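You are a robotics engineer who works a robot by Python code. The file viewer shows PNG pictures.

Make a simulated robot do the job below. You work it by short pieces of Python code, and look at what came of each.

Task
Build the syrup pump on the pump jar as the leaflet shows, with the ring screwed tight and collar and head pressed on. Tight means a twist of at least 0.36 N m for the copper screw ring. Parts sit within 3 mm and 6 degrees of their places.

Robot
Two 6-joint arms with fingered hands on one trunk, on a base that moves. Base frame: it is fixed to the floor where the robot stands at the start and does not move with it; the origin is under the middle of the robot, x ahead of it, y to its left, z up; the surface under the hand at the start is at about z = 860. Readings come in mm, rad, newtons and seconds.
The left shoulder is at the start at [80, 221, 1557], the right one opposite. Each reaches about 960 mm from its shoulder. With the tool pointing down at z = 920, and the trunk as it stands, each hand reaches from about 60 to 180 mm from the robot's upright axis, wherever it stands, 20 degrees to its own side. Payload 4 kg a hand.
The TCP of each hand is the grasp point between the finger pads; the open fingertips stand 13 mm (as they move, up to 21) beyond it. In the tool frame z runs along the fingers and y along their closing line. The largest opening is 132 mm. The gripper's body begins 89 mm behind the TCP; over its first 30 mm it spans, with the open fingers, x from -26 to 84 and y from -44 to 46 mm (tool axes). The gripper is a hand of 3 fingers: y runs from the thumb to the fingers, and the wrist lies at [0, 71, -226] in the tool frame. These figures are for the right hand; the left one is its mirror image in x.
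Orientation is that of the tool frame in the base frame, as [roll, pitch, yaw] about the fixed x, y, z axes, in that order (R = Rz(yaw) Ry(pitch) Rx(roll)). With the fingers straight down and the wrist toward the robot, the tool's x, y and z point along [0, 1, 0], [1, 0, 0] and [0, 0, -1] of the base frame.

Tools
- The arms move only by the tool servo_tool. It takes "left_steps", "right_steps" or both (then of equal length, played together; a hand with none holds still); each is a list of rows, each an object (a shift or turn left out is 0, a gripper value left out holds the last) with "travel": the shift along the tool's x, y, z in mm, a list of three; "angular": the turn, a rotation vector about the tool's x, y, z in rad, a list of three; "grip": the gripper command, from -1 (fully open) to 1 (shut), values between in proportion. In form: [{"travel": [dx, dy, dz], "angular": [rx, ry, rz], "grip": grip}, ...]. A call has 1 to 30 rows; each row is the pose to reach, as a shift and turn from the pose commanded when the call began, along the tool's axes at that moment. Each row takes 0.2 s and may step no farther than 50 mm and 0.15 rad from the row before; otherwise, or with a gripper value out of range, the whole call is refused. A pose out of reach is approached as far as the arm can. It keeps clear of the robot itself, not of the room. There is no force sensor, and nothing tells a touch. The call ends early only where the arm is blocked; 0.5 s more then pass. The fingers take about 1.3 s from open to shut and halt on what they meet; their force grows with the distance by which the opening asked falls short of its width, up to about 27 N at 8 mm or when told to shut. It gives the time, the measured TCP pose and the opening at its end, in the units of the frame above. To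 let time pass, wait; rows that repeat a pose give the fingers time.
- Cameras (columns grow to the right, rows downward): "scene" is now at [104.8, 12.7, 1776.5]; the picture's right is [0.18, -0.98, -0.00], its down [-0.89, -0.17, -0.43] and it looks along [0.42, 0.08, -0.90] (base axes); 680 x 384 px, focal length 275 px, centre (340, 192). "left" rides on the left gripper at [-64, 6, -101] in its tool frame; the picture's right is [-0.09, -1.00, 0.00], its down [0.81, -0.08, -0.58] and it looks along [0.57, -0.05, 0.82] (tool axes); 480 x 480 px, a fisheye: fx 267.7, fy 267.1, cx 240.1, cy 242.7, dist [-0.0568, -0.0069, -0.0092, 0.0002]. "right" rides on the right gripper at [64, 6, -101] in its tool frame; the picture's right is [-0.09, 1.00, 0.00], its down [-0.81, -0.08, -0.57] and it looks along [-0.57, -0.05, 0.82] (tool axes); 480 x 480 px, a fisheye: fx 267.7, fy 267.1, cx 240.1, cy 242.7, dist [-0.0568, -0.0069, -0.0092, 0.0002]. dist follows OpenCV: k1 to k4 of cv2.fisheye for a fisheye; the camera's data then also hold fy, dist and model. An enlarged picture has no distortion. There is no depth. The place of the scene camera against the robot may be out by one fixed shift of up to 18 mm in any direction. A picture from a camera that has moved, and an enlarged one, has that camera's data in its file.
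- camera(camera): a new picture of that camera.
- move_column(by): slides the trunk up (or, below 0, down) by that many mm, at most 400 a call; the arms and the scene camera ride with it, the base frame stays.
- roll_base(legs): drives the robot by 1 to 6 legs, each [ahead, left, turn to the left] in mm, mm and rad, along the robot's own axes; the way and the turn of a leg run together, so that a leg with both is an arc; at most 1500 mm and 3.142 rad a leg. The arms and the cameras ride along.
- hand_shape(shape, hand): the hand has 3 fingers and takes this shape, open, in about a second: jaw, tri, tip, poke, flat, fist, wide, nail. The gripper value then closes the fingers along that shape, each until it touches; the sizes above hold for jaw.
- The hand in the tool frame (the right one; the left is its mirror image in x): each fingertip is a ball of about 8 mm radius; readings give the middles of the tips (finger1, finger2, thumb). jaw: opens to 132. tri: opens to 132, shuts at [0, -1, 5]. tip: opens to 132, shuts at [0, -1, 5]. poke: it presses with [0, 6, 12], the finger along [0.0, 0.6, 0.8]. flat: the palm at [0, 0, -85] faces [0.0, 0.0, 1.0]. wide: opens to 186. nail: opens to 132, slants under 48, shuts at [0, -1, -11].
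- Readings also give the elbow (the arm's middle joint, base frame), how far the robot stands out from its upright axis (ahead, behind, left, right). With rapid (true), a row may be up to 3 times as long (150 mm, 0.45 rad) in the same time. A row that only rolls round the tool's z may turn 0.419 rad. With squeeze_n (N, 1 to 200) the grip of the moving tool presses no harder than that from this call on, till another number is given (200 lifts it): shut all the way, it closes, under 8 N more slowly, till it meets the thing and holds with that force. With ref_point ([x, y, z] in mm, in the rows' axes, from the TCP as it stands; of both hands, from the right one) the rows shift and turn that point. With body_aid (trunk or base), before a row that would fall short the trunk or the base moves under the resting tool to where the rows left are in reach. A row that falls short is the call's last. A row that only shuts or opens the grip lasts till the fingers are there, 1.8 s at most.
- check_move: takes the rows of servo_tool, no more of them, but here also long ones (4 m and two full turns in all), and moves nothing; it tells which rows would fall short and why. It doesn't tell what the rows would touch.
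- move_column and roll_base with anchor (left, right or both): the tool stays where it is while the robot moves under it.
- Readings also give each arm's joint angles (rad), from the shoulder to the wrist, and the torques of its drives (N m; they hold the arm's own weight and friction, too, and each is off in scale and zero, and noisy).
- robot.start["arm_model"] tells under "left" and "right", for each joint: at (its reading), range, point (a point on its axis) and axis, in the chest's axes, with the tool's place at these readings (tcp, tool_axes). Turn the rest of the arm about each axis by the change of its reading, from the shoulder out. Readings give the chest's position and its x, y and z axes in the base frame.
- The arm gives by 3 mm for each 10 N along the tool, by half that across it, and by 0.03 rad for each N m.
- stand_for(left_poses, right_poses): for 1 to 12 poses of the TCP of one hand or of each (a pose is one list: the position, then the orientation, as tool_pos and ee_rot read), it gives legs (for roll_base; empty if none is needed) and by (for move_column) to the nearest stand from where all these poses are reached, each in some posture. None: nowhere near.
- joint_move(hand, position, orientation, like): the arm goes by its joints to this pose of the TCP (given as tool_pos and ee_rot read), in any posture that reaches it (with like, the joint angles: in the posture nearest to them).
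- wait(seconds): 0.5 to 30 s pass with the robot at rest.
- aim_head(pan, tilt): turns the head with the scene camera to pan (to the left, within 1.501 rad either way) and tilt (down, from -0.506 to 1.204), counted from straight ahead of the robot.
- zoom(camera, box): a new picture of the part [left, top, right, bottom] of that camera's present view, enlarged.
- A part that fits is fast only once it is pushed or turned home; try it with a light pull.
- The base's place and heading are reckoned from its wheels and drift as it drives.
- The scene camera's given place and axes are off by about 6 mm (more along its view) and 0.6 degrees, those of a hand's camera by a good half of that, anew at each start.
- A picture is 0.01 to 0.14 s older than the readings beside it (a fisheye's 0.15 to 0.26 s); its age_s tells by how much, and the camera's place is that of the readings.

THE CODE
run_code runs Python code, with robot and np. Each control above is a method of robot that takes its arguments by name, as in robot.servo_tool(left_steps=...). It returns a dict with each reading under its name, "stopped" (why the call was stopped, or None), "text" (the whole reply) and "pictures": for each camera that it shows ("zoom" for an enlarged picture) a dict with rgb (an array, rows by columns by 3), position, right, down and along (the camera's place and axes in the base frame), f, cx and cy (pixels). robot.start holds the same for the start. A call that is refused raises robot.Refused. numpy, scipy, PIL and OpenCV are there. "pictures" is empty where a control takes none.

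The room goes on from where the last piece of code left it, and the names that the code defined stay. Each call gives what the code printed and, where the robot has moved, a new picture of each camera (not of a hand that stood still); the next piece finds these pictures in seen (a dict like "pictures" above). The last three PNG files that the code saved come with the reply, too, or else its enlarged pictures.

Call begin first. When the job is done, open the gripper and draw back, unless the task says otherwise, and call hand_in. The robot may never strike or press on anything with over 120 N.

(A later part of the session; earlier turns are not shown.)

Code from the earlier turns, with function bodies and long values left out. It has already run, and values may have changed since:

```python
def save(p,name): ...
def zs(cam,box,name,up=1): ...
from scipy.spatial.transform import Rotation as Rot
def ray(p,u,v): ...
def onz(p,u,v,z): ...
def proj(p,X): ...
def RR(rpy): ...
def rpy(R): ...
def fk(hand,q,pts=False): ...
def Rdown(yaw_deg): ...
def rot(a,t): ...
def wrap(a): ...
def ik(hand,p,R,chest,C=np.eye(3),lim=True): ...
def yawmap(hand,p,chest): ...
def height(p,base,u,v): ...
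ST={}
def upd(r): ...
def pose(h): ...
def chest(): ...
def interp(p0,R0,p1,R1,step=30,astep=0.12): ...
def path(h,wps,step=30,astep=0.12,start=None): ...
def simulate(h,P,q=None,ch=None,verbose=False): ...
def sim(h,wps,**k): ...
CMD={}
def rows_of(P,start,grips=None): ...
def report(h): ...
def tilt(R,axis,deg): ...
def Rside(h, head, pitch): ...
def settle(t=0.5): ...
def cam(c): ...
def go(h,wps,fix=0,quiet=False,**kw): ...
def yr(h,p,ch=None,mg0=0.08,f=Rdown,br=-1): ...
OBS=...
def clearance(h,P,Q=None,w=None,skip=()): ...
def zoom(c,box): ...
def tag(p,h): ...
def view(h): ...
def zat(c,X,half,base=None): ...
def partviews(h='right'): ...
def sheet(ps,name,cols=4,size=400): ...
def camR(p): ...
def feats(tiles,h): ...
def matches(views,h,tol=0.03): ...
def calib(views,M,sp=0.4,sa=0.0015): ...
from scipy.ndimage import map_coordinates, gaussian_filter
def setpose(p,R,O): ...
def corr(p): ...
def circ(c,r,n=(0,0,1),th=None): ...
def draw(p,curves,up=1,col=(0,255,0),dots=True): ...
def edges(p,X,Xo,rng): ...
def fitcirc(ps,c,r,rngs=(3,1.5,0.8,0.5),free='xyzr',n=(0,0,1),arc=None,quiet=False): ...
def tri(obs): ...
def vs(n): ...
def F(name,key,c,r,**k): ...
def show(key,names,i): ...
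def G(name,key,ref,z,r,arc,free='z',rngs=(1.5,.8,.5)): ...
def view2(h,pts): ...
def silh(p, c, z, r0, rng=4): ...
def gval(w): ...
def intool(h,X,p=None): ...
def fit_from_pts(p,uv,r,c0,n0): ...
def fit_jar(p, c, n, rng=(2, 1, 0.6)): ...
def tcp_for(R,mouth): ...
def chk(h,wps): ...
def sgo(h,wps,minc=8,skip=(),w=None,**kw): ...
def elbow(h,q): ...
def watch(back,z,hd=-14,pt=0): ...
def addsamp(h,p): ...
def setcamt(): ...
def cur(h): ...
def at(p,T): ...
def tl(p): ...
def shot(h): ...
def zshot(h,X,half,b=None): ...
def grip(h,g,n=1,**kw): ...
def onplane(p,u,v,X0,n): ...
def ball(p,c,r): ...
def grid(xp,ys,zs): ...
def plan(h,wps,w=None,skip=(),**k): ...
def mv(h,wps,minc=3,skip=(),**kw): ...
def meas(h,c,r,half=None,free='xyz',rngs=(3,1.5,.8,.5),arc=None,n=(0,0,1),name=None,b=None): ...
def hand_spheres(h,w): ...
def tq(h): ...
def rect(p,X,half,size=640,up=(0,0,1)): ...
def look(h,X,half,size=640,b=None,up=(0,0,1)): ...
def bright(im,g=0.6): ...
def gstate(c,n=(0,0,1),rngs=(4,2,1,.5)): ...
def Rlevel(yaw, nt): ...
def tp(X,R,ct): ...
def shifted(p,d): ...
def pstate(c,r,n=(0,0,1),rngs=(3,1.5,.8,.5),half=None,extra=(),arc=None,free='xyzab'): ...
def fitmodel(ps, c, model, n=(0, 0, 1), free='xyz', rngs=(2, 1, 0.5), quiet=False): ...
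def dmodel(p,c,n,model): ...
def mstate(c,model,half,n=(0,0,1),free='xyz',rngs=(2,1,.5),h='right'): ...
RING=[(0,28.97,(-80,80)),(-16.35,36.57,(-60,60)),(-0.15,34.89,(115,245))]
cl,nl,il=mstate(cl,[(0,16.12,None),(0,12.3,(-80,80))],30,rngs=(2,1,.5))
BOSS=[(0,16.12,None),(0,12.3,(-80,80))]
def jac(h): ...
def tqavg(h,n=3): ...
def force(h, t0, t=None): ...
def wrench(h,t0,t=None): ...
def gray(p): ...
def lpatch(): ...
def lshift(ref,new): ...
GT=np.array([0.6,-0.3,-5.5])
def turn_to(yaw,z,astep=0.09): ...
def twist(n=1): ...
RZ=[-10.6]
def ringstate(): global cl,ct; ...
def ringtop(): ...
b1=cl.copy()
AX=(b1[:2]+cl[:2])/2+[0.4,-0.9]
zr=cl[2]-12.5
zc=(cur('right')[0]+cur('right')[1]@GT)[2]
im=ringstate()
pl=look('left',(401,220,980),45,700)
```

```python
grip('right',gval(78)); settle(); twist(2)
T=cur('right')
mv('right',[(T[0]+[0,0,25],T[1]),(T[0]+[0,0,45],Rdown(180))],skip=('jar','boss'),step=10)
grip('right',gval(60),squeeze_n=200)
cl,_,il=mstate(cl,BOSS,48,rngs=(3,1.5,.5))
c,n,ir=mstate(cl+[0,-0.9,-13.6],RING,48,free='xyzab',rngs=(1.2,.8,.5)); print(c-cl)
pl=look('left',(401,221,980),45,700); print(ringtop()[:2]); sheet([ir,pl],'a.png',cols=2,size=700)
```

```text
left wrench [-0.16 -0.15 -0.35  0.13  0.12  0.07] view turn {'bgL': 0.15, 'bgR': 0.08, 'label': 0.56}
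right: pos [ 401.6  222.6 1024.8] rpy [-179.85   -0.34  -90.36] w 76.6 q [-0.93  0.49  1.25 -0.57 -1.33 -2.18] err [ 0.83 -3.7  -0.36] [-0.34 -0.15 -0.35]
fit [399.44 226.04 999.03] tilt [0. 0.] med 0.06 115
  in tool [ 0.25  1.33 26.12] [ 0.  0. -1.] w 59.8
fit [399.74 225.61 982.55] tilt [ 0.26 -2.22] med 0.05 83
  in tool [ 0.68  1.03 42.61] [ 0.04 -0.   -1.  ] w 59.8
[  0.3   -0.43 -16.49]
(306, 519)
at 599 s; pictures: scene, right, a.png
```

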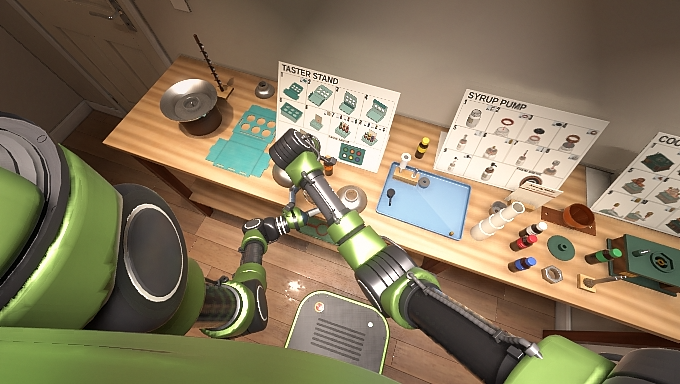

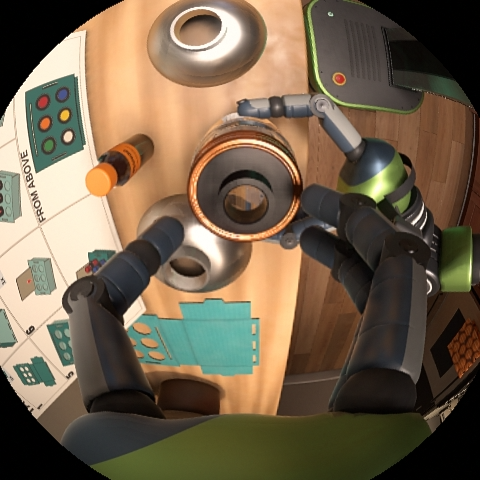

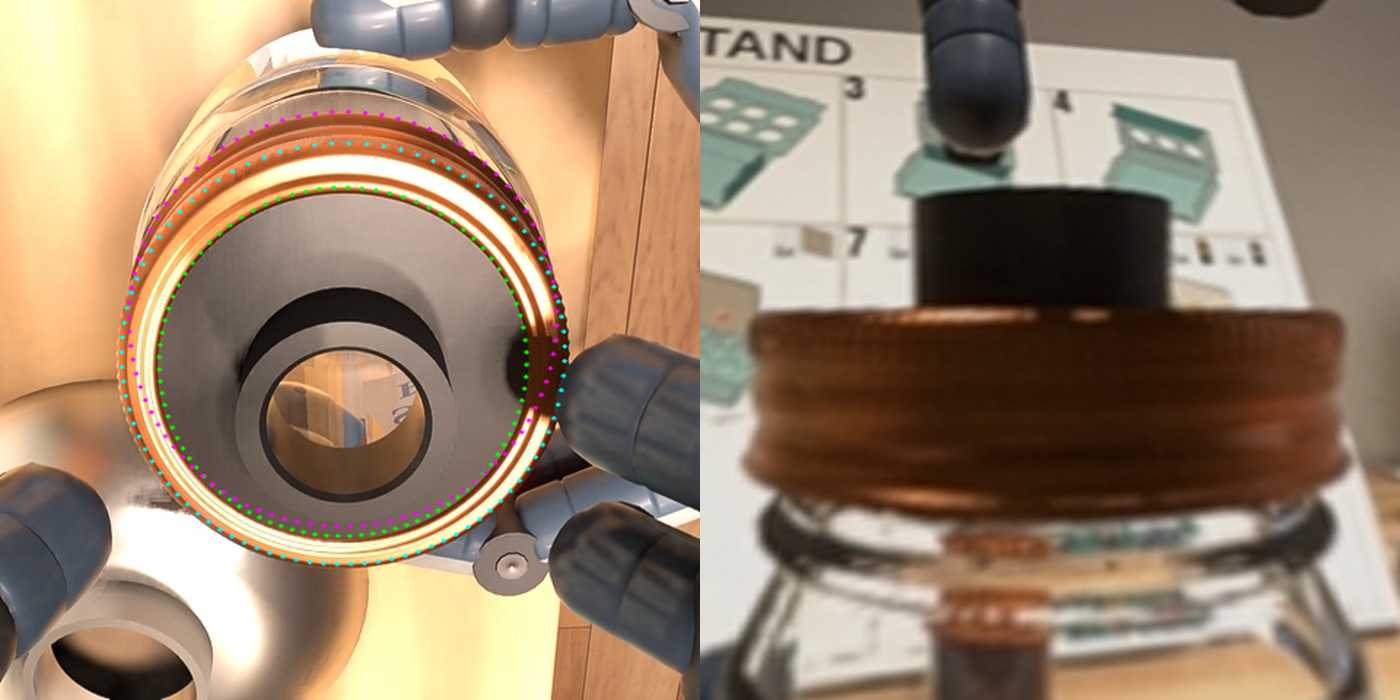

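```python
def resync(h,n=6,skip=('jar','boss')):
    t,R=cur(h); E=[]
    for i in range(n):
        a=2*np.pi*i/n*2.0+0.3*i; d=np.array([3*np.cos(a),3*np.sin(a),3+2*(-1)**i]); Ri=Rot.from_rotvec(np.radians([1.2*np.sin(a),1.2*np.cos(a),1.5*(-1)**i])).as_matrix()@R
        go(h,[(t+d,Ri)],sync=False,quiet=True); p,Rm=pose(h); E.append(np.r_[p-CMD[h][0],Rot.from_matrix(Rm@CMD[h][1].T).as_rotvec()]); shot(h)
    e=np.mean(E,0); print('mean err',e[:3],np.degrees(e[3:]),'sd',np.std(E,0)[:3])
    CMD[h]=(CMD[h][0]+e[:3],Rot.from_rotvec(e[3:]).as_matrix()@CMD[h][1])
mv('right',[((400,222,1060),Rdown(180))],skip=('jar','boss'))
resync('right')
mv('right',[((400,222,1040),Rdown(180))],skip=('jar','boss'))
LIDT,_,il=mstate((400,223,999),BOSS,30,rngs=(3,1.5,.5))
grip('right',gval(46))
Rd=Rdown(155)
mv('right',[((420,120,1060),Rdown(175)),((520,-30,1060),Rd),((571.2,-46,1050),Rd),((571.2,-46,1025),Rd)],minc=8)
BODY=[(0,15.67,(60,300)),(-3.04,15.67,(-60,60)),(-0.3,8.5,None)]
cb,nb,ib=mstate((571.2,-46,996.6),BODY,30,rngs=(3,1.5,.5))
pl=look('left',(571,-46,935),85,800)
sheet([ib,draw(pl,[np.array([(cb[0],cb[1],z) for z in range(865,1000,5)])])],'a.png',cols=2,size=800)
```

```text
right: pos [ 399.4  218.5 1059. ] rpy [-179.85   -0.34  -90.36] w 59.9 q [-0.93  0.48  1.36 -0.56 -1.41 -2.24] err [-0.6 -3.5 -1. ] [-0.34 -0.15 -0.35]
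mean err [-0.59 -1.94 -0.82] [-0.16 -0.05 -0.06] sd [0.43 0.64 0.62]
right: pos [ 399.9  223.4 1040.1] rpy [179.91  -0.06 -90.01] w 59.9 q [-0.93  0.48  1.31 -0.56 -1.36 -2.21] err [-0.1  1.4  0.1] [-0.06  0.09 -0.01]
fit [400.2  222.79 997.68] tilt [0. 0.] med 0.03 109
  in tool [-0.79 -0.2  42.32] [ 0.  0. -1.] w 59.9
right: pos [ 570.7  -45.6 1024.6] rpy [-179.91    0.06 -115.05] w 46.0 q [-0.38  0.46  1.3  -0.51 -1.28 -2.29] err [-0.5  0.4 -0.4] [ 0.01 -0.11 -0.05]
fit [571.7  -47.84 997.2 ] tilt [0. 0.] med 0.06 191
  in tool [ 1.45 -1.23 27.8 ] [ 0.  0. -1.] w 46.0
at 615 s; pictures: scene, right, a.png
```

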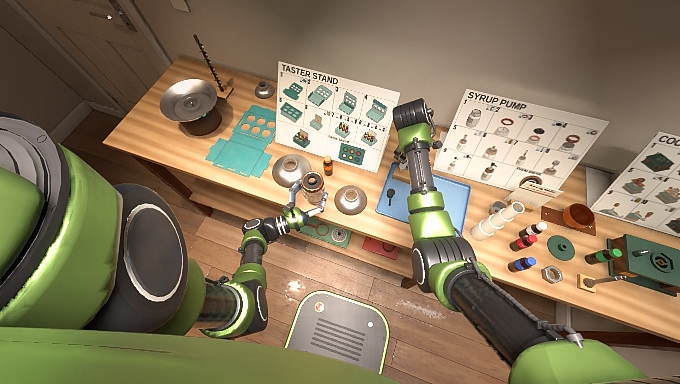

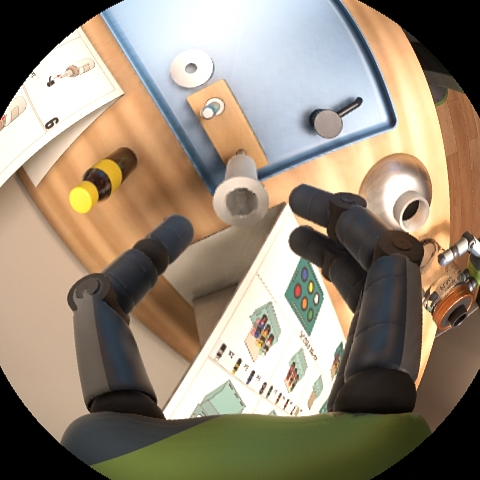

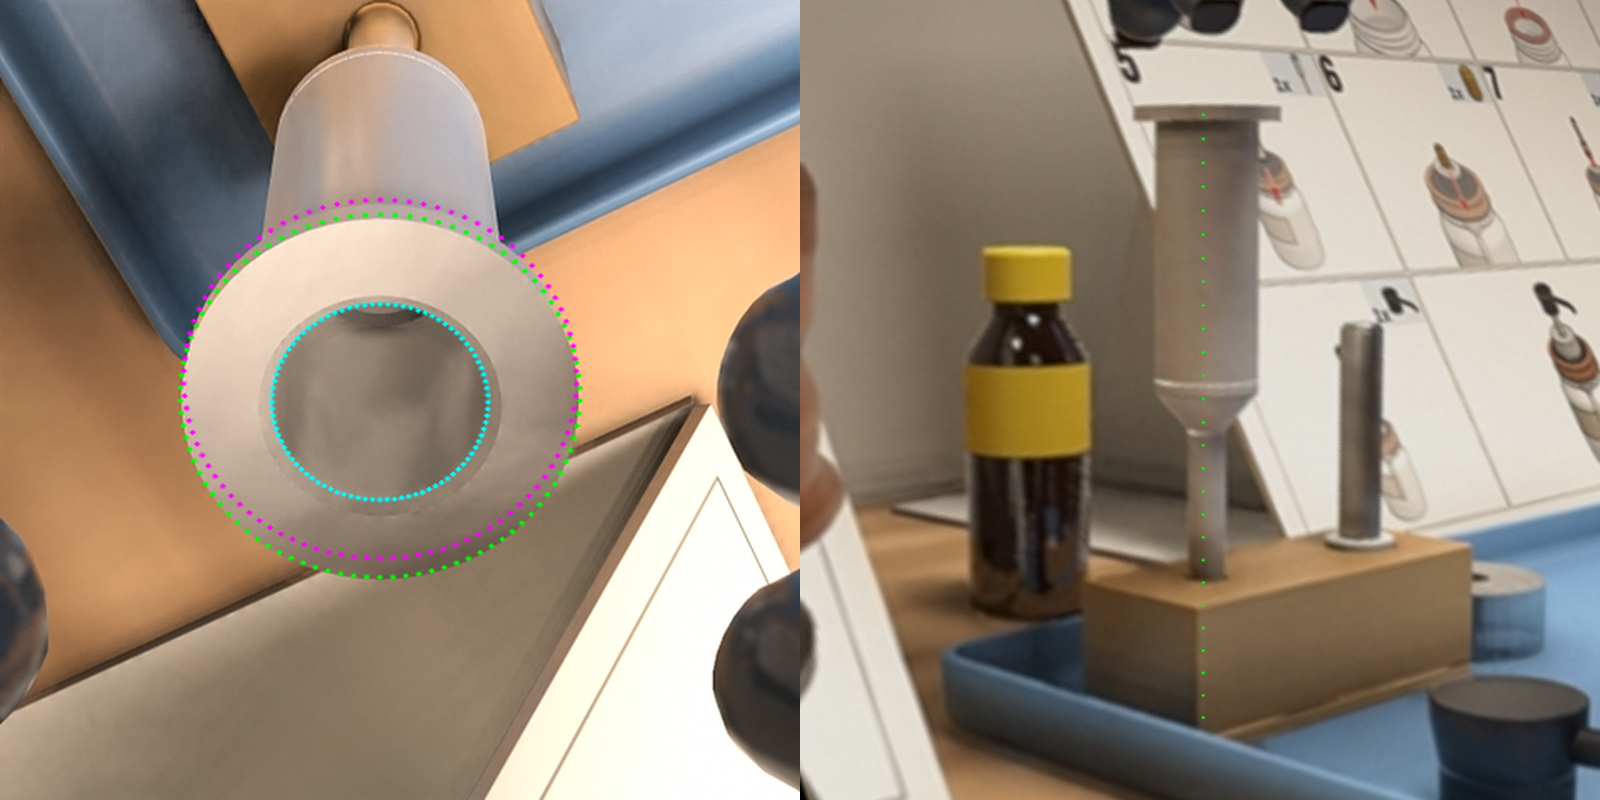

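```python
BODY=[(0,15.67,None),(-3.04,15.67,(-55,55)),(0,9.6,None),(-1.2,8.5,(100,260))]
GT=np.array([0.6,0.4,2.9])
mv('right',[tp(cb+[0,0,8],Rd,GT)],step=6,skip=('body',))
cb,nb,ib=mstate(cb,BODY,26,rngs=(1.5,.8,.4))
mv('right',[tp(cb,Rd,GT)],step=3,skip=('body',))
cb,nb,ib=mstate(cb,BODY,26,rngs=(1.5,.8,.4),free='xyzab')
e=intool('right',cb,cur('right'))-GT
if np.abs(e).max()>0.5:
    mv('right',[tp(cb,Rd,GT)],step=3,skip=('body',)); cb,nb,ib=mstate(cb,BODY,26,rngs=(1.5,.8,.4),free='xyzab')
grip('right',gval(33),squeeze_n=7); grip('right',1); settle(); print(ST['right_fingertips'])
c2,n2,i2=mstate(cb,BODY,26,rngs=(1.5,.8,.4),free='xyzab')
T=cur('right'); mv('right',[(T[0]+[0,0,10],Rd)],step=3,skip=('body',))
c3,n3,i3=mstate(c2+[0,0,10],BODY,26,rngs=(1.5,.8,.4),free='xyzab')
pl=look('left',(571,-46,945),85,640)
sheet([ib,i2,i3,pl],'a.png',cols=2,size=640)
```

```text
right: pos [ 571.6  -47.2 1007.3] rpy [-179.91    0.06 -115.05] w 46.0 q [-0.38  0.46  1.25 -0.52 -1.23 -2.27] err [-0.72  0.26 -0.8 ] [ 0.01 -0.11 -0.05]
fit [571.52 -47.46 996.61] tilt [0. 0.] med 0.02 282
  in tool [ 0.34  0.73 11.49] [ 0.  0. -1.] w 46.0
right: pos [572.6 -45.9 998.9] rpy [-179.91    0.06 -115.05] w 46.0 q [-0.38  0.46  1.23 -0.52 -1.21 -2.25] err [ 0.47  1.19 -0.61] [ 0.01 -0.11 -0.05]
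fit [571.05 -46.85 996.61] tilt [-0.09 -0.15] med 0.02 279
  in tool [0.24 1.09 2.91] [ 0.  0. -1.] w 46.0
right: pos [572.3 -44.6 997.7] rpy [-179.91    0.06 -115.05] w 46.0 q [-0.38  0.46  1.22 -0.53 -1.21 -2.25] err [ 0.64  1.87 -1.81] [ 0.01 -0.11 -0.05]
fit [570.63 -47.71 997.36] tilt [-0.04 -0.05] med 0.02 293
  in tool [1.56 0.41 2.15] [ 0.  0. -1.] w 46.0
[[12.3, 21.3, 4.8], [-11.5, 18.1, 4.8], [0.1, -20.1, 3.4]]
fit [570.35 -47.89 998.33] tilt [-0.43 -0.36] med 0.02 262
  in tool [1.84 0.59 1.17] [ 0.01  0.   -1.  ] w 23.8
right: pos [ 571.4  -46.7 1008.4] rpy [-179.91    0.06 -115.05] w 23.8 q [-0.38  0.46  1.26 -0.52 -1.24 -2.27] err [-0.26 -0.23 -1.11] [ 0.01 -0.11 -0.05]
fit [ 570.42  -47.92 1008.19] tilt [-0.62 -0.58] med 0.01 259
  in tool [1.84 0.51 1.31] [ 0.01  0.01 -1.  ] w 23.8
at 625 s; pictures: scene, right, a.png
```

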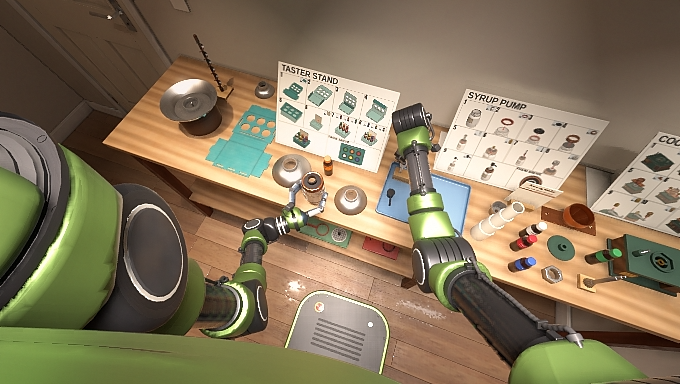

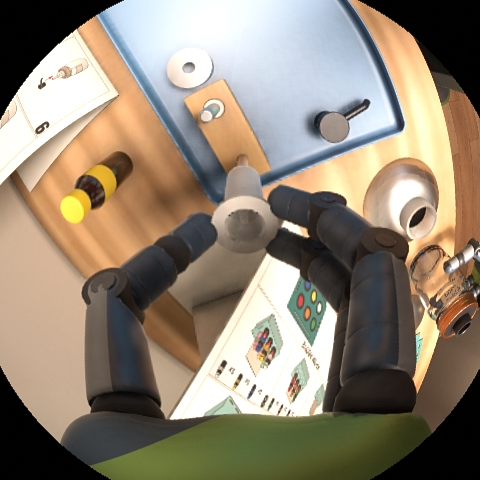

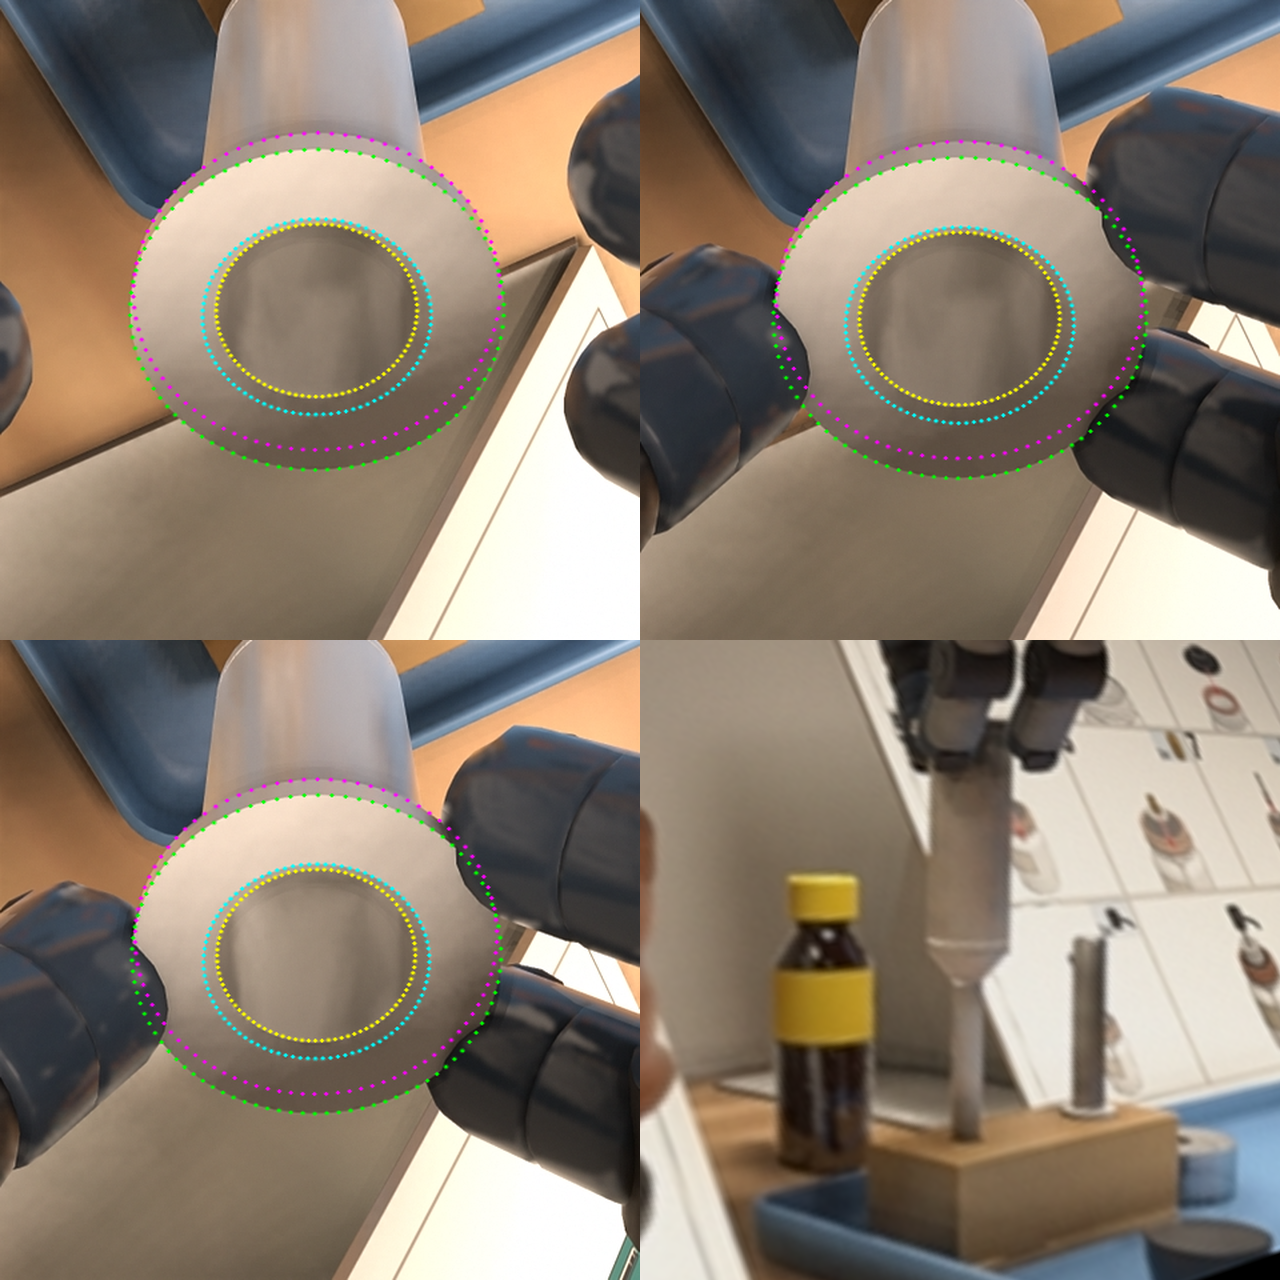

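```python
T=cur('right'); ct=intool('right',c3,T)
mv('right',[(T[0]+[0,0,20],Rd),(T[0]+[0,0,40],Rd)],step=5,skip=('body',))
del OBS['body']
c4,n4,i4=mstate(c3+[0,0,40],BODY,26,rngs=(1.5,.8,.4),free='xyzab',n=n3)
pl=look('left',(571,-46,965),95,900)
sheet([i4,draw(pl,[np.array([c4-n4*d for d in range(0,140,10)])])],'a.png',cols=2,size=900)
```

```text
right: pos [ 571.1  -46.3 1049.3] rpy [-179.91    0.06 -115.05] w 23.7 q [-0.38  0.47  1.36 -0.5  -1.33 -2.33] err [-0.56  0.17 -0.21] [ 0.01 -0.11 -0.05]
fit [ 570.74  -46.75 1046.64] tilt [-3.63 -2.4 ] med 0.07 182
  in tool [0.64 0.71 2.86] [ 0.06  0.04 -1.  ] w 23.7
at 627 s; pictures: scene, right, a.png
```

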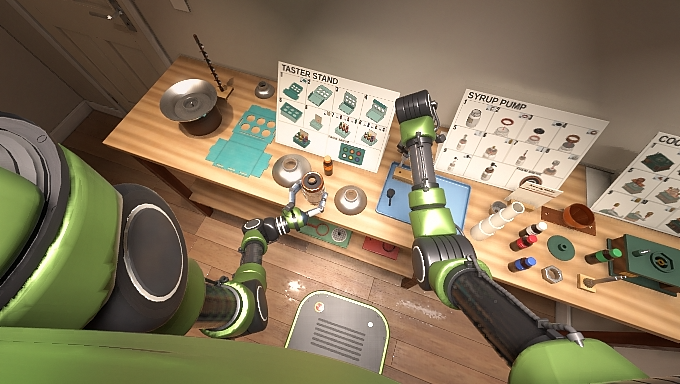

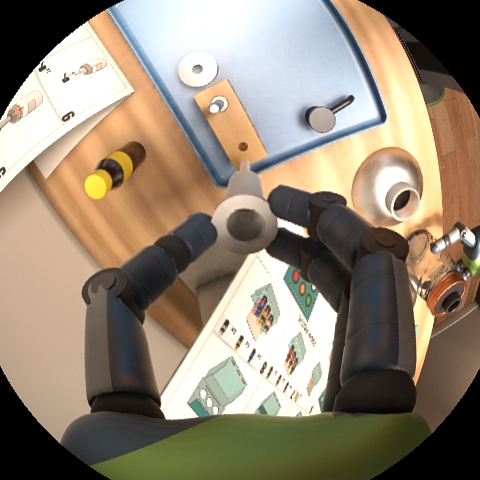

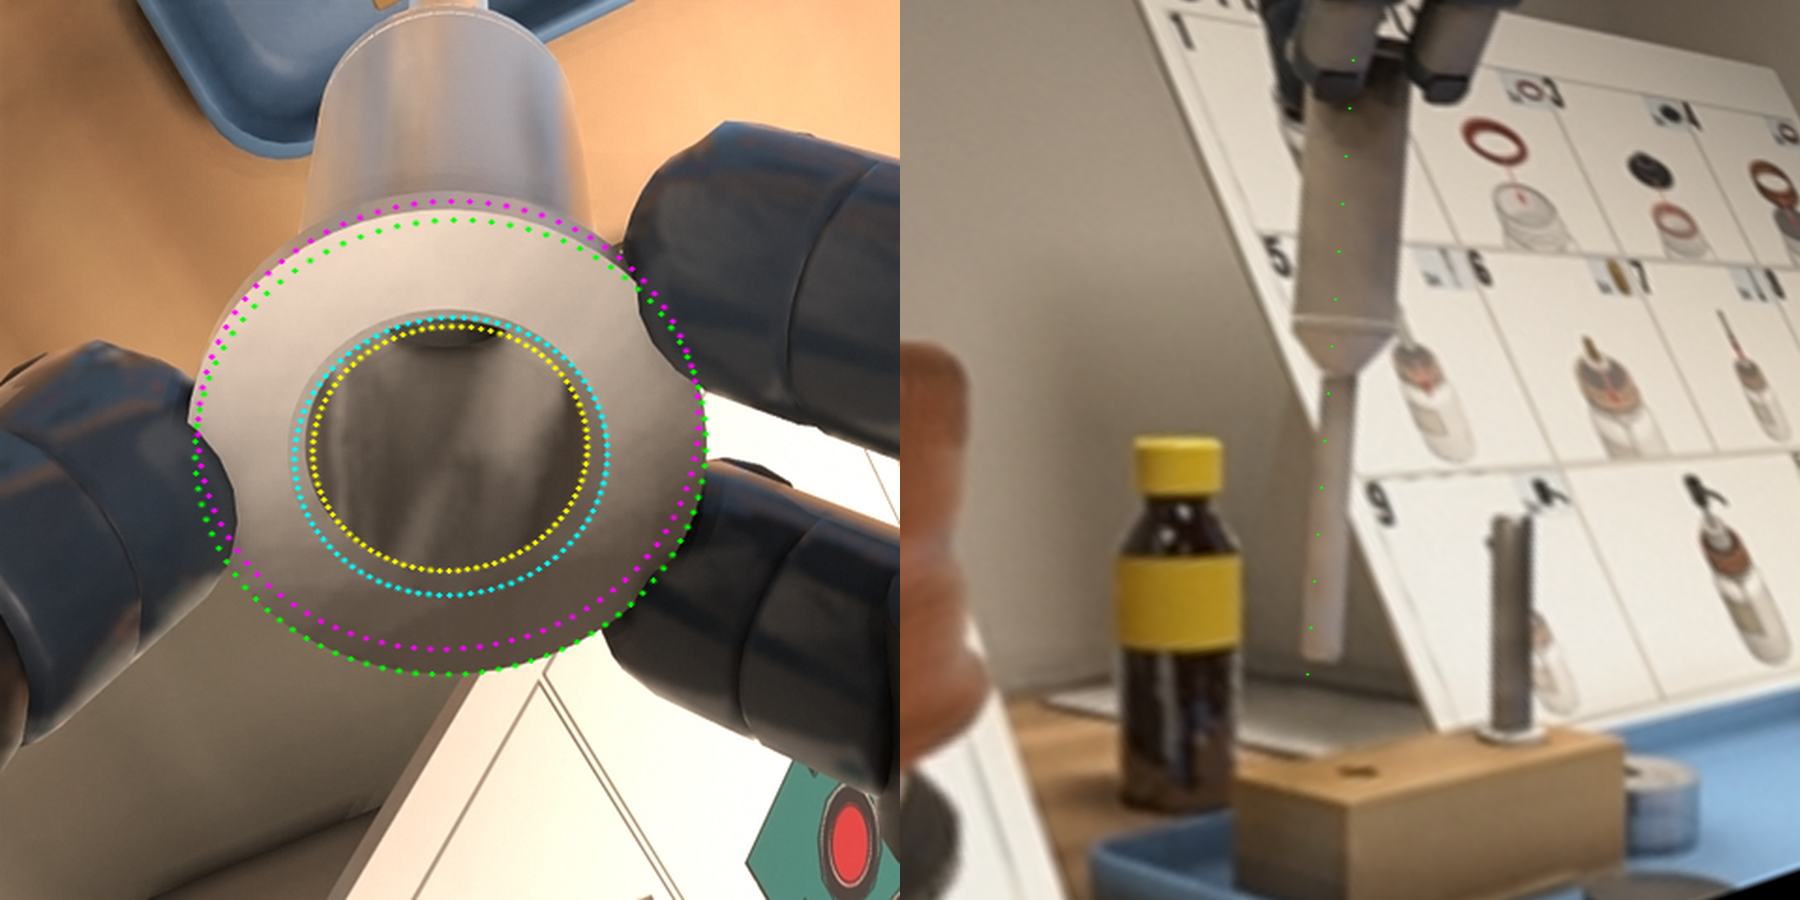

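```python
BODY=[(0,15.67,None),(-3.04,15.67,(-55,55)),(0,9.6,None),(-57.3,11.04,(-70,70))]
def bstate(c,n,rngs=(2,1,.4)):
    p=zshot('right',np.array(c)-np.array(n)*15,34); c,n=fitmodel([p],c,BODY,n,'xyzab',rngs); T=cur('right')
    print('  in tool',intool('right',c,T),n@T[1],'w',ST['right_gripper_width']); return c,n,dmodel(p,c,n,BODY)
c4,n4,i4=bstate(c3+[0,0,40],(-0.05,-0.03,1))
T=cur('right'); ct=intool('right',c4,T); nt=n4@T[1]
mv('right',[tp((520,-60,1050),Rd,ct),tp((450,-80,1050),Rdown(160),ct)],step=12)
T=cur('right'); c5,n5,i5=bstate(T[0]+T[1]@ct,T[1]@nt)
sheet([i4,i5],'a.png',cols=2,size=700)
```

```text
fit [ 570.73  -47.07 1047.22] tilt [-0.87 -2.66] med 0.06 166
  in tool [0.94 0.59 2.29] [ 0.05 -0.01 -1.  ] w 23.7
right: pos [ 451.6  -77.6 1051.8] rpy [-179.97   -0.06 -110.18] w 18.0 q [-0.41  0.13  1.84 -0.46 -1.45 -2.45] err [ 0.73  1.72 -0.49] [-0.07 -0.01 -0.18]
fit [ 452.22  -75.64 1042.68] tilt [-0.95  0.44] med 0.07 104
  in tool [-3.92 -0.01  9.6 ] [-0.    0.02 -1.  ] w 18.0
at 631 s; pictures: scene, right, a.png
```

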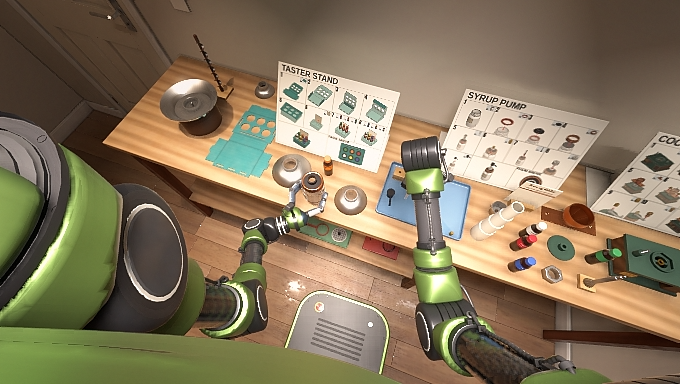

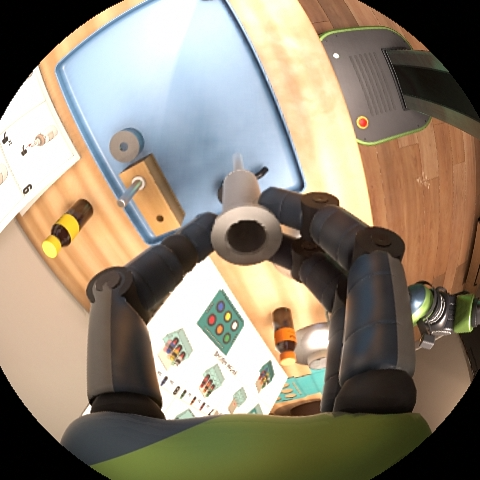

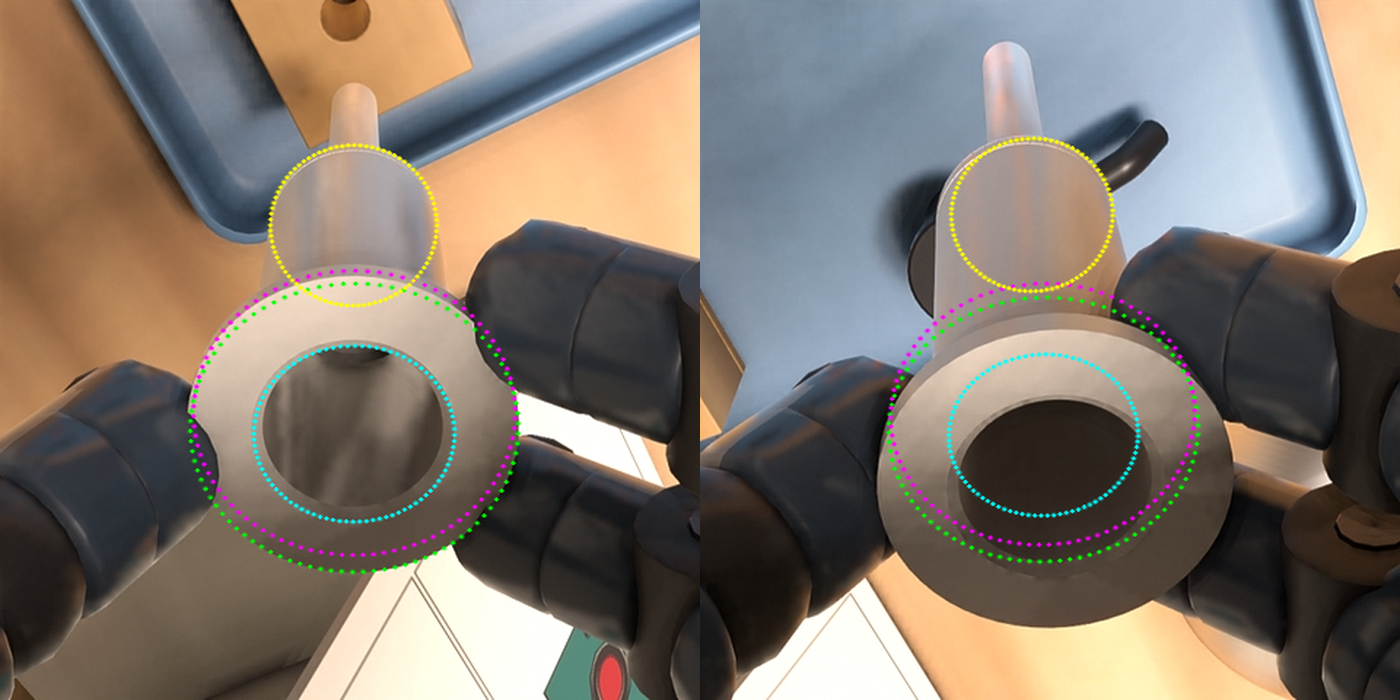

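```python
settle(2); print(ST['right_gripper_width'],ST['right_fingertips'])
T=cur('right'); p=zshot('right',T[0]+T[1]@np.array([0,0,10]),36)
# first guess from picked points of the earlier picture
pp=zshot('right',T[0]+T[1]@ct-(T[1]@nt)*15,34); k_=480/700
uv=np.array([(1060,329),(1160,352),(1232,478),(1180,590),(1050,627),(930,585),(878,485),(930,375)],float); uv=(uv-[700,0])*k_
c,n,e=fit_from_pts(pp,uv,15.67,T[0]+[0,0,6],T[1]@np.array([-0.1,0,-1])); print(intool('right',c,T),n@T[1],e)
tipray=ray(pp,(1005-700)*k_,62*k_); o=pp['position']; b=tipray@(o-c); t_=-b+np.sqrt(b*b-((o-c)@(o-c)-129**2)); tip=o+t_*tipray; n=(c-tip)/129; print(n@T[1])
c5,n5,i5=bstate(c,n,(1.5,.8,.4))
pl=look('left',c5-n5*60,95,800)
sheet([i5,draw(pl,[np.array([c5-n5*d for d in range(0,140,10)])])],'a.png',cols=2,size=800)
```

```text
17.2 [[12.0, 15.8, 5.0], [-11.2, 12.7, 4.0], [-0.8, -14.5, 4.5]]
[ 1.55  1.42 -7.95] [ 0.02 -0.01 -1.  ] [-0.08  0.24 -0.29  0.28 -0.2   0.05  0.08 -0.1 ]
[-0.    0.05 -1.  ]
fit [ 448.91  -80.98 1060.91] tilt [-1.72 -0.05] med 0.03 247
  in tool [ 2.23  1.28 -8.62] [ 0.01  0.03 -1.  ] w 17.2
at 633 s; pictures: scene, a.png
```

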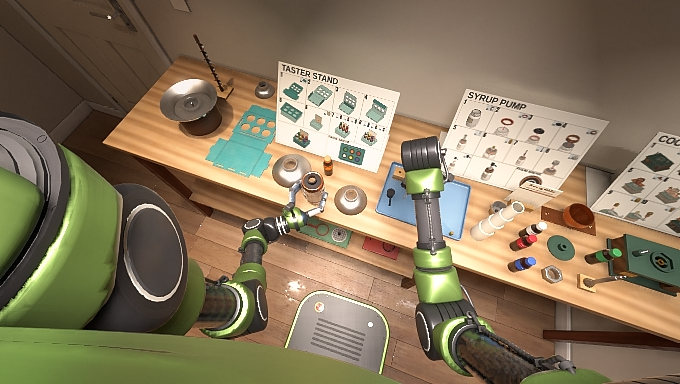

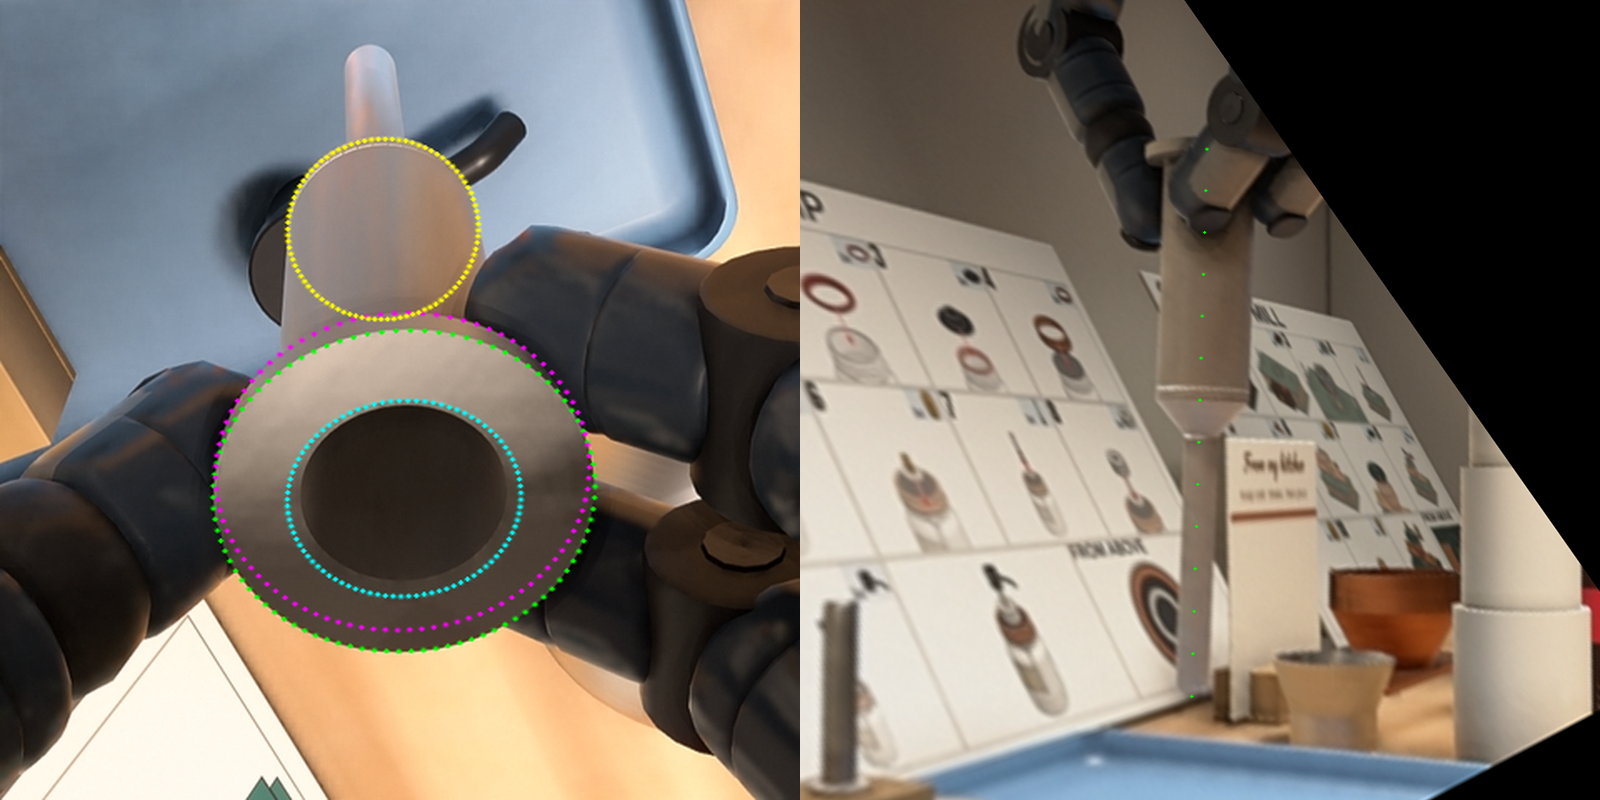

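```python
T=cur('right'); ct=intool('right',c5,T); nt=n5@T[1]
R2=Rlevel(182,nt); LX=LIDT[:2].copy()
mv('right',[tp((420,20,1120),Rlevel(172,nt),ct),tp((400,120,1140),R2,ct),tp((LX[0],LX[1],1140),R2,ct)],step=15,astep=0.06)
T=cur('right'); c6,n6,i6=bstate(T[0]+T[1]@ct,T[1]@nt)
pr=look('right',(LX[0],LX[1],1002),28,700)
pl=look('left',(LX[0],LX[1],1003),28,700)
cl,_=fitmodel([pr],LIDT,BOSS,(0,0,1),'xy',(2.5,1,.5))
tip=c6-129*n6; print('tip',tip)
sheet([i6,draw(pr,[circ(cl,16.12),circ(tip,4.3)]),draw(pl,[circ(cl,16.12),circ(tip,4.3)])],'a.png',cols=3,size=660)
```

```text
right: pos [ 400.7  226.3 1132.8] rpy [178.65  -0.52 -88.18] w 15.2 q [-0.93  0.56  1.46 -0.52 -1.56 -2.37] err [-0.46  1.34  1.48] [ 0.13 -0.24 -0.18]
fit [ 399.45  222.8  1139.26] tilt [-1.58 -0.66] med 0.02 261
  in tool [ 2.18  2.   -7.86] [ 0.02  0.06 -1.  ] w 15.2
fit [399.78 221.92 997.68] tilt [0. 0.] med 0.08 111
tip [ 403.    224.3  1010.32]
at 638 s; pictures: scene, right, a.png
```

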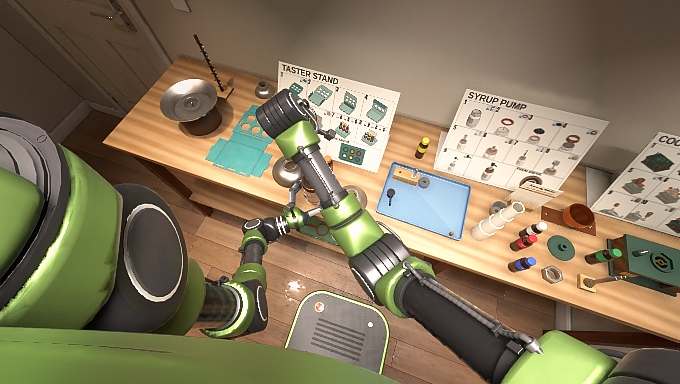

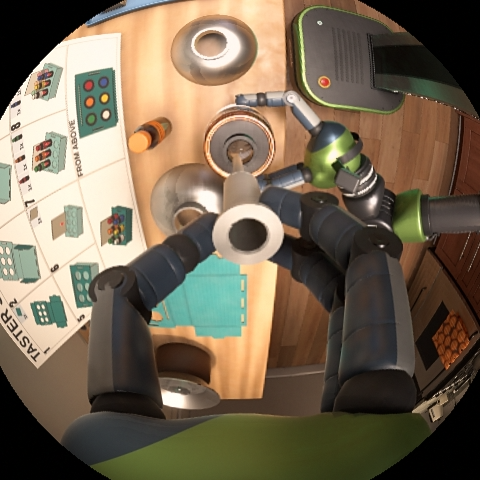

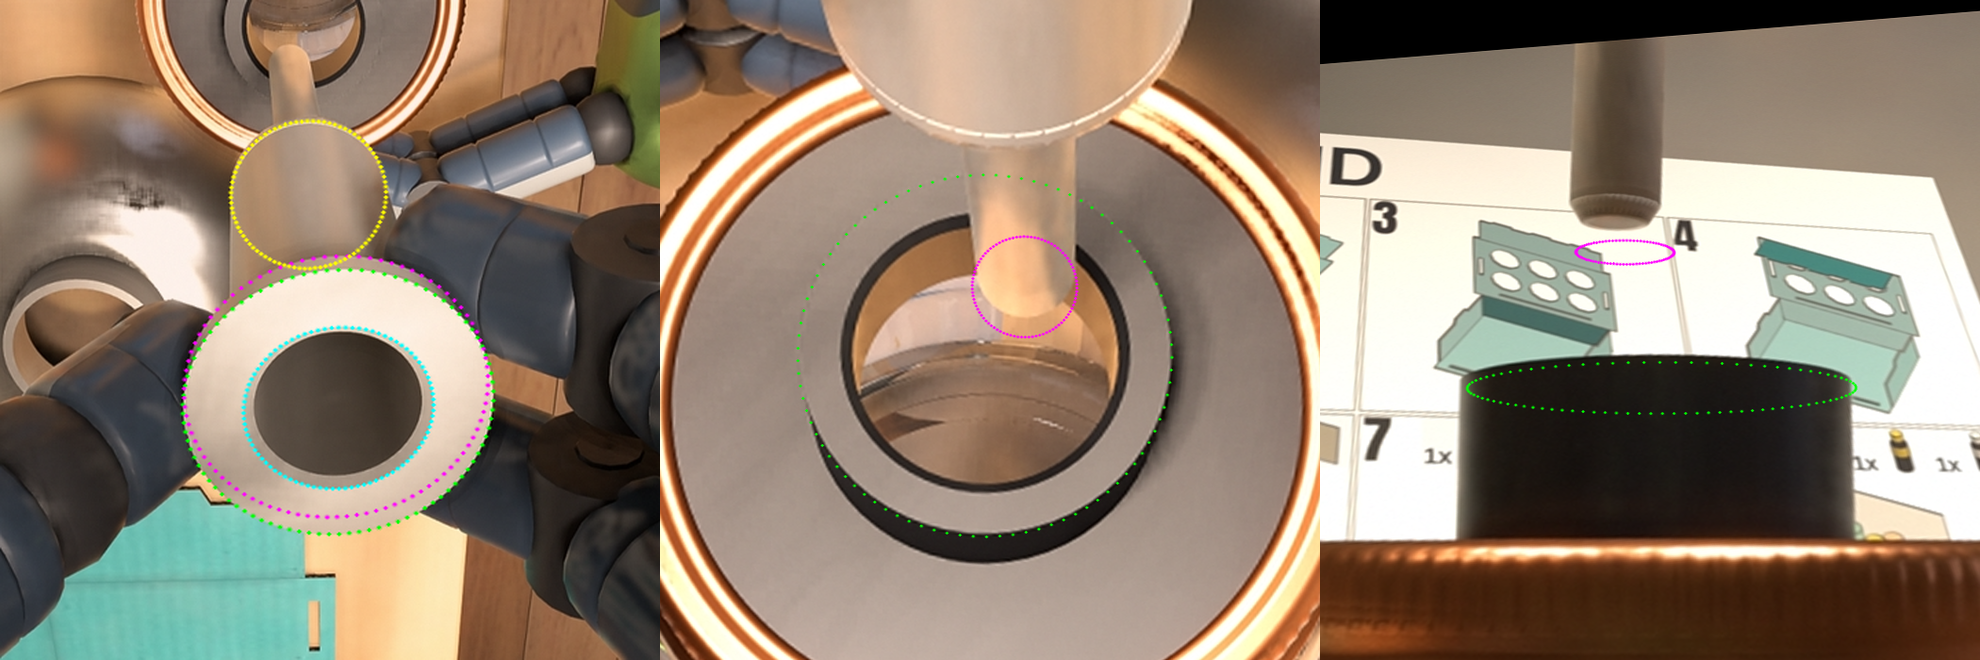

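```python
T=cur('right'); ct=intool('right',c6,T); nt=n6@T[1]; R2=Rlevel(182,nt); LX=cl[:2].copy()
mv('right',[tp((LX[0],LX[1],1135),R2,ct),tp((LX[0],LX[1],1066),R2,ct)],step=10,astep=0.03)
T=cur('right'); c6,n6,i6=bstate(T[0]+T[1]@ct,T[1]@nt)
pr=look('right',(LX[0],LX[1],1000),26,700)
pl=look('left',(LX[0],LX[1],1003),28,700)
cl,_=fitmodel([pr],np.r_[LX,997.9],[(0,16.12,(-110,110)),(0,12.3,(-80,80)),(-14.2,16.12,(-70,70))],(0,0,1),'xy',(2,1,.5))
low=c6-57.3*n6; print('barrel low',low)
sheet([i6,draw(pr,[circ(cl,16.12),circ(low,11.04)]),draw(pl,[circ(cl,16.12),circ(low,11.04)])],'a.png',cols=3,size=660)
```

```text
right: pos [ 402.8  225.9 1058.5] rpy [176.99  -1.09 -88.18] w 17.2 q [-0.92  0.53  1.3  -0.5  -1.41 -2.29] err [1.54 1.92 0.51] [ 0.16 -0.18 -0.21]
fit [ 400.58  221.92 1066.39] tilt [ 0.6  -0.39] med 0.02 270
  in tool [ 2.22  1.22 -8.3 ] [ 0.03  0.05 -1.  ] w 17.2
fit [398.96 222.49 997.9 ] tilt [0. 0.] med 0.03 129
barrel low [ 399.98  222.31 1009.09]
at 641 s; pictures: scene, right, a.png
```

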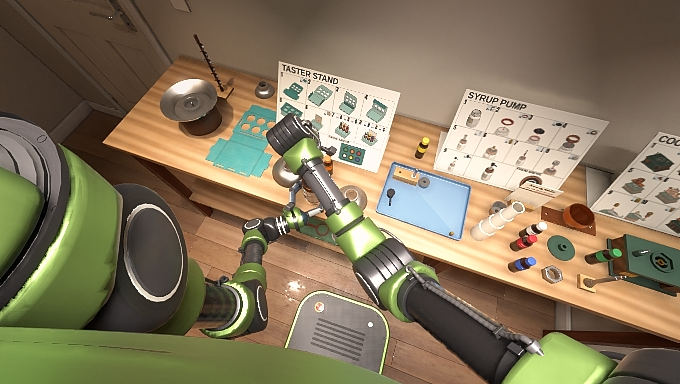

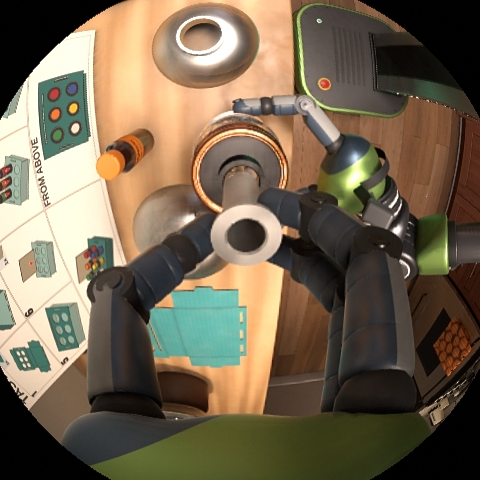

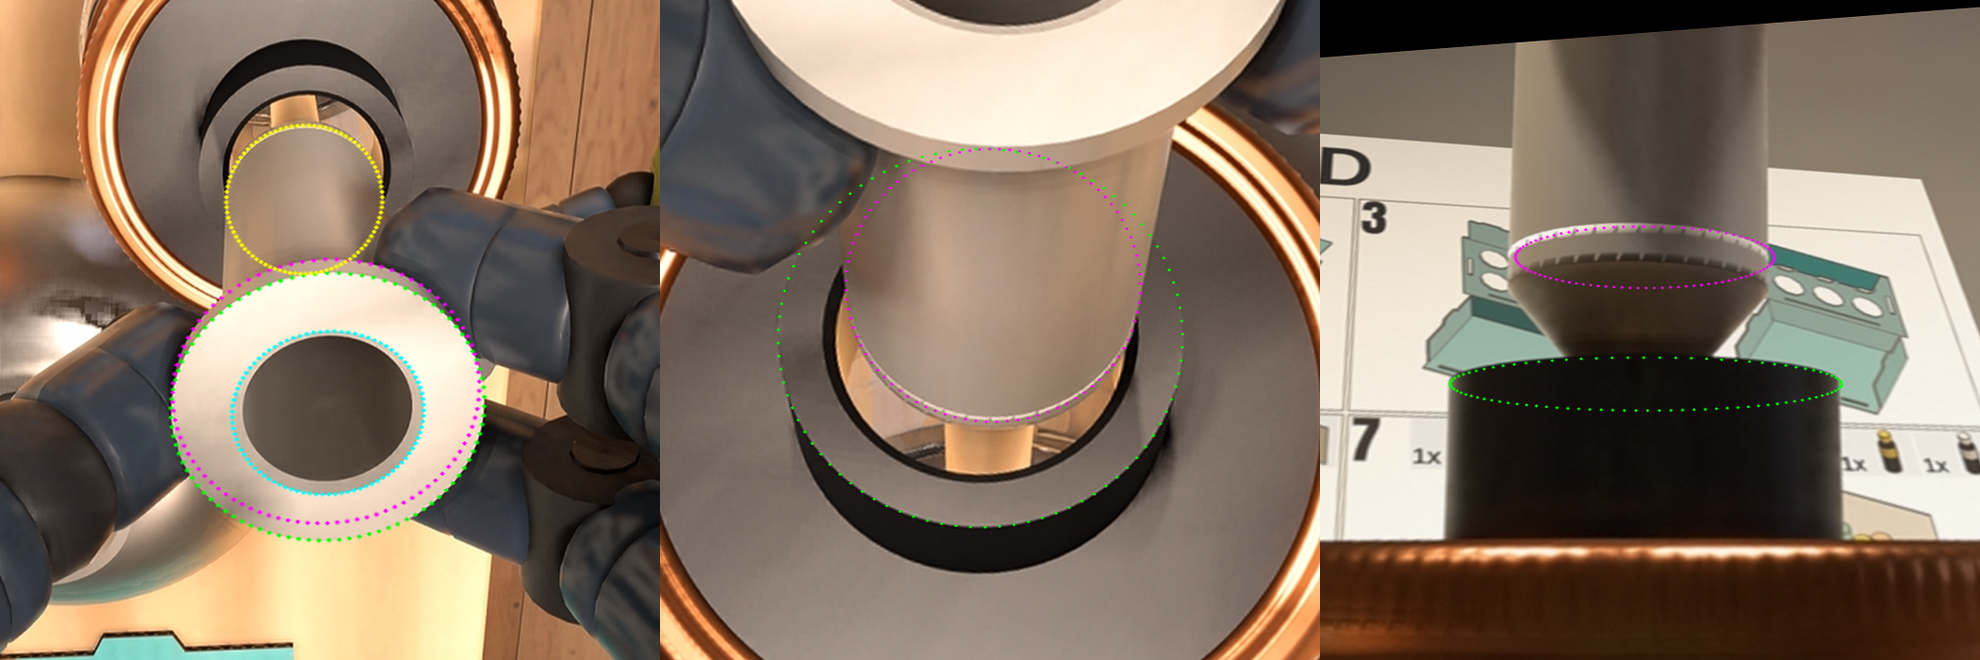

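```python
T=cur('right'); ct=intool('right',c6,T); nt=n6@T[1]; R2=Rlevel(182,nt); LX=cl[:2].copy()
mv('right',[tp((LX[0],LX[1],1062),R2,ct)],step=3,astep=0.03,quiet=True); t0=tqavg('right',2)
for z in (1057,1053,1046,1038,1030,1024.5):
    mv('right',[tp((LX[0],LX[1],z),R2,ct)],step=3,skip=('jar','boss'),quiet=True); F_=force('right',t0); print(z,F_,ST['right_gripper_width'])
    T=cur('right'); c7,n7,i7=mstate(T[0]+T[1]@ct,BODY[:3],26,free='xyzab',n=T[1]@nt)
    if F_[2]>4 or intool('right',c7,T)[2]<ct[2]-2.5: break
pl=look('left',(LX[0],LX[1],975),60,700)
sheet([i7,pl],'a.png',cols=2,size=700)
```

```text
1057 [-0.38 -0.02  1.12] 16.6
fit [ 398.68  222.82 1056.76] tilt [-0.61  0.5 ] med 0.01 251
  in tool [ 1.86  1.47 -8.05] [ 0.02  0.06 -1.  ] w 16.6
1053 [0.18 0.24 0.37] 17.5
fit [ 398.63  222.69 1052.79] tilt [-1.24 -0.31] med 0.01 244
  in tool [ 1.99  1.54 -8.08] [ 0.03  0.07 -1.  ] w 17.5
1046 [0.49 0.27 1.21] 17.8
fit [ 398.97  222.48 1046.14] tilt [-0.61 -1.36] med 0.01 238
  in tool [ 2.23  1.22 -8.44] [ 0.05  0.06 -1.  ] w 17.8
1038 [ 0.9  -0.07  4.53] 17.2
fit [ 399.44  222.52 1039.  ] tilt [ 1.05 -0.77] med 0.01 252
  in tool [ 2.23  0.79 -9.31] [ 0.04  0.03 -1.  ] w 17.2
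at 648 s; pictures: scene, right, a.png
```

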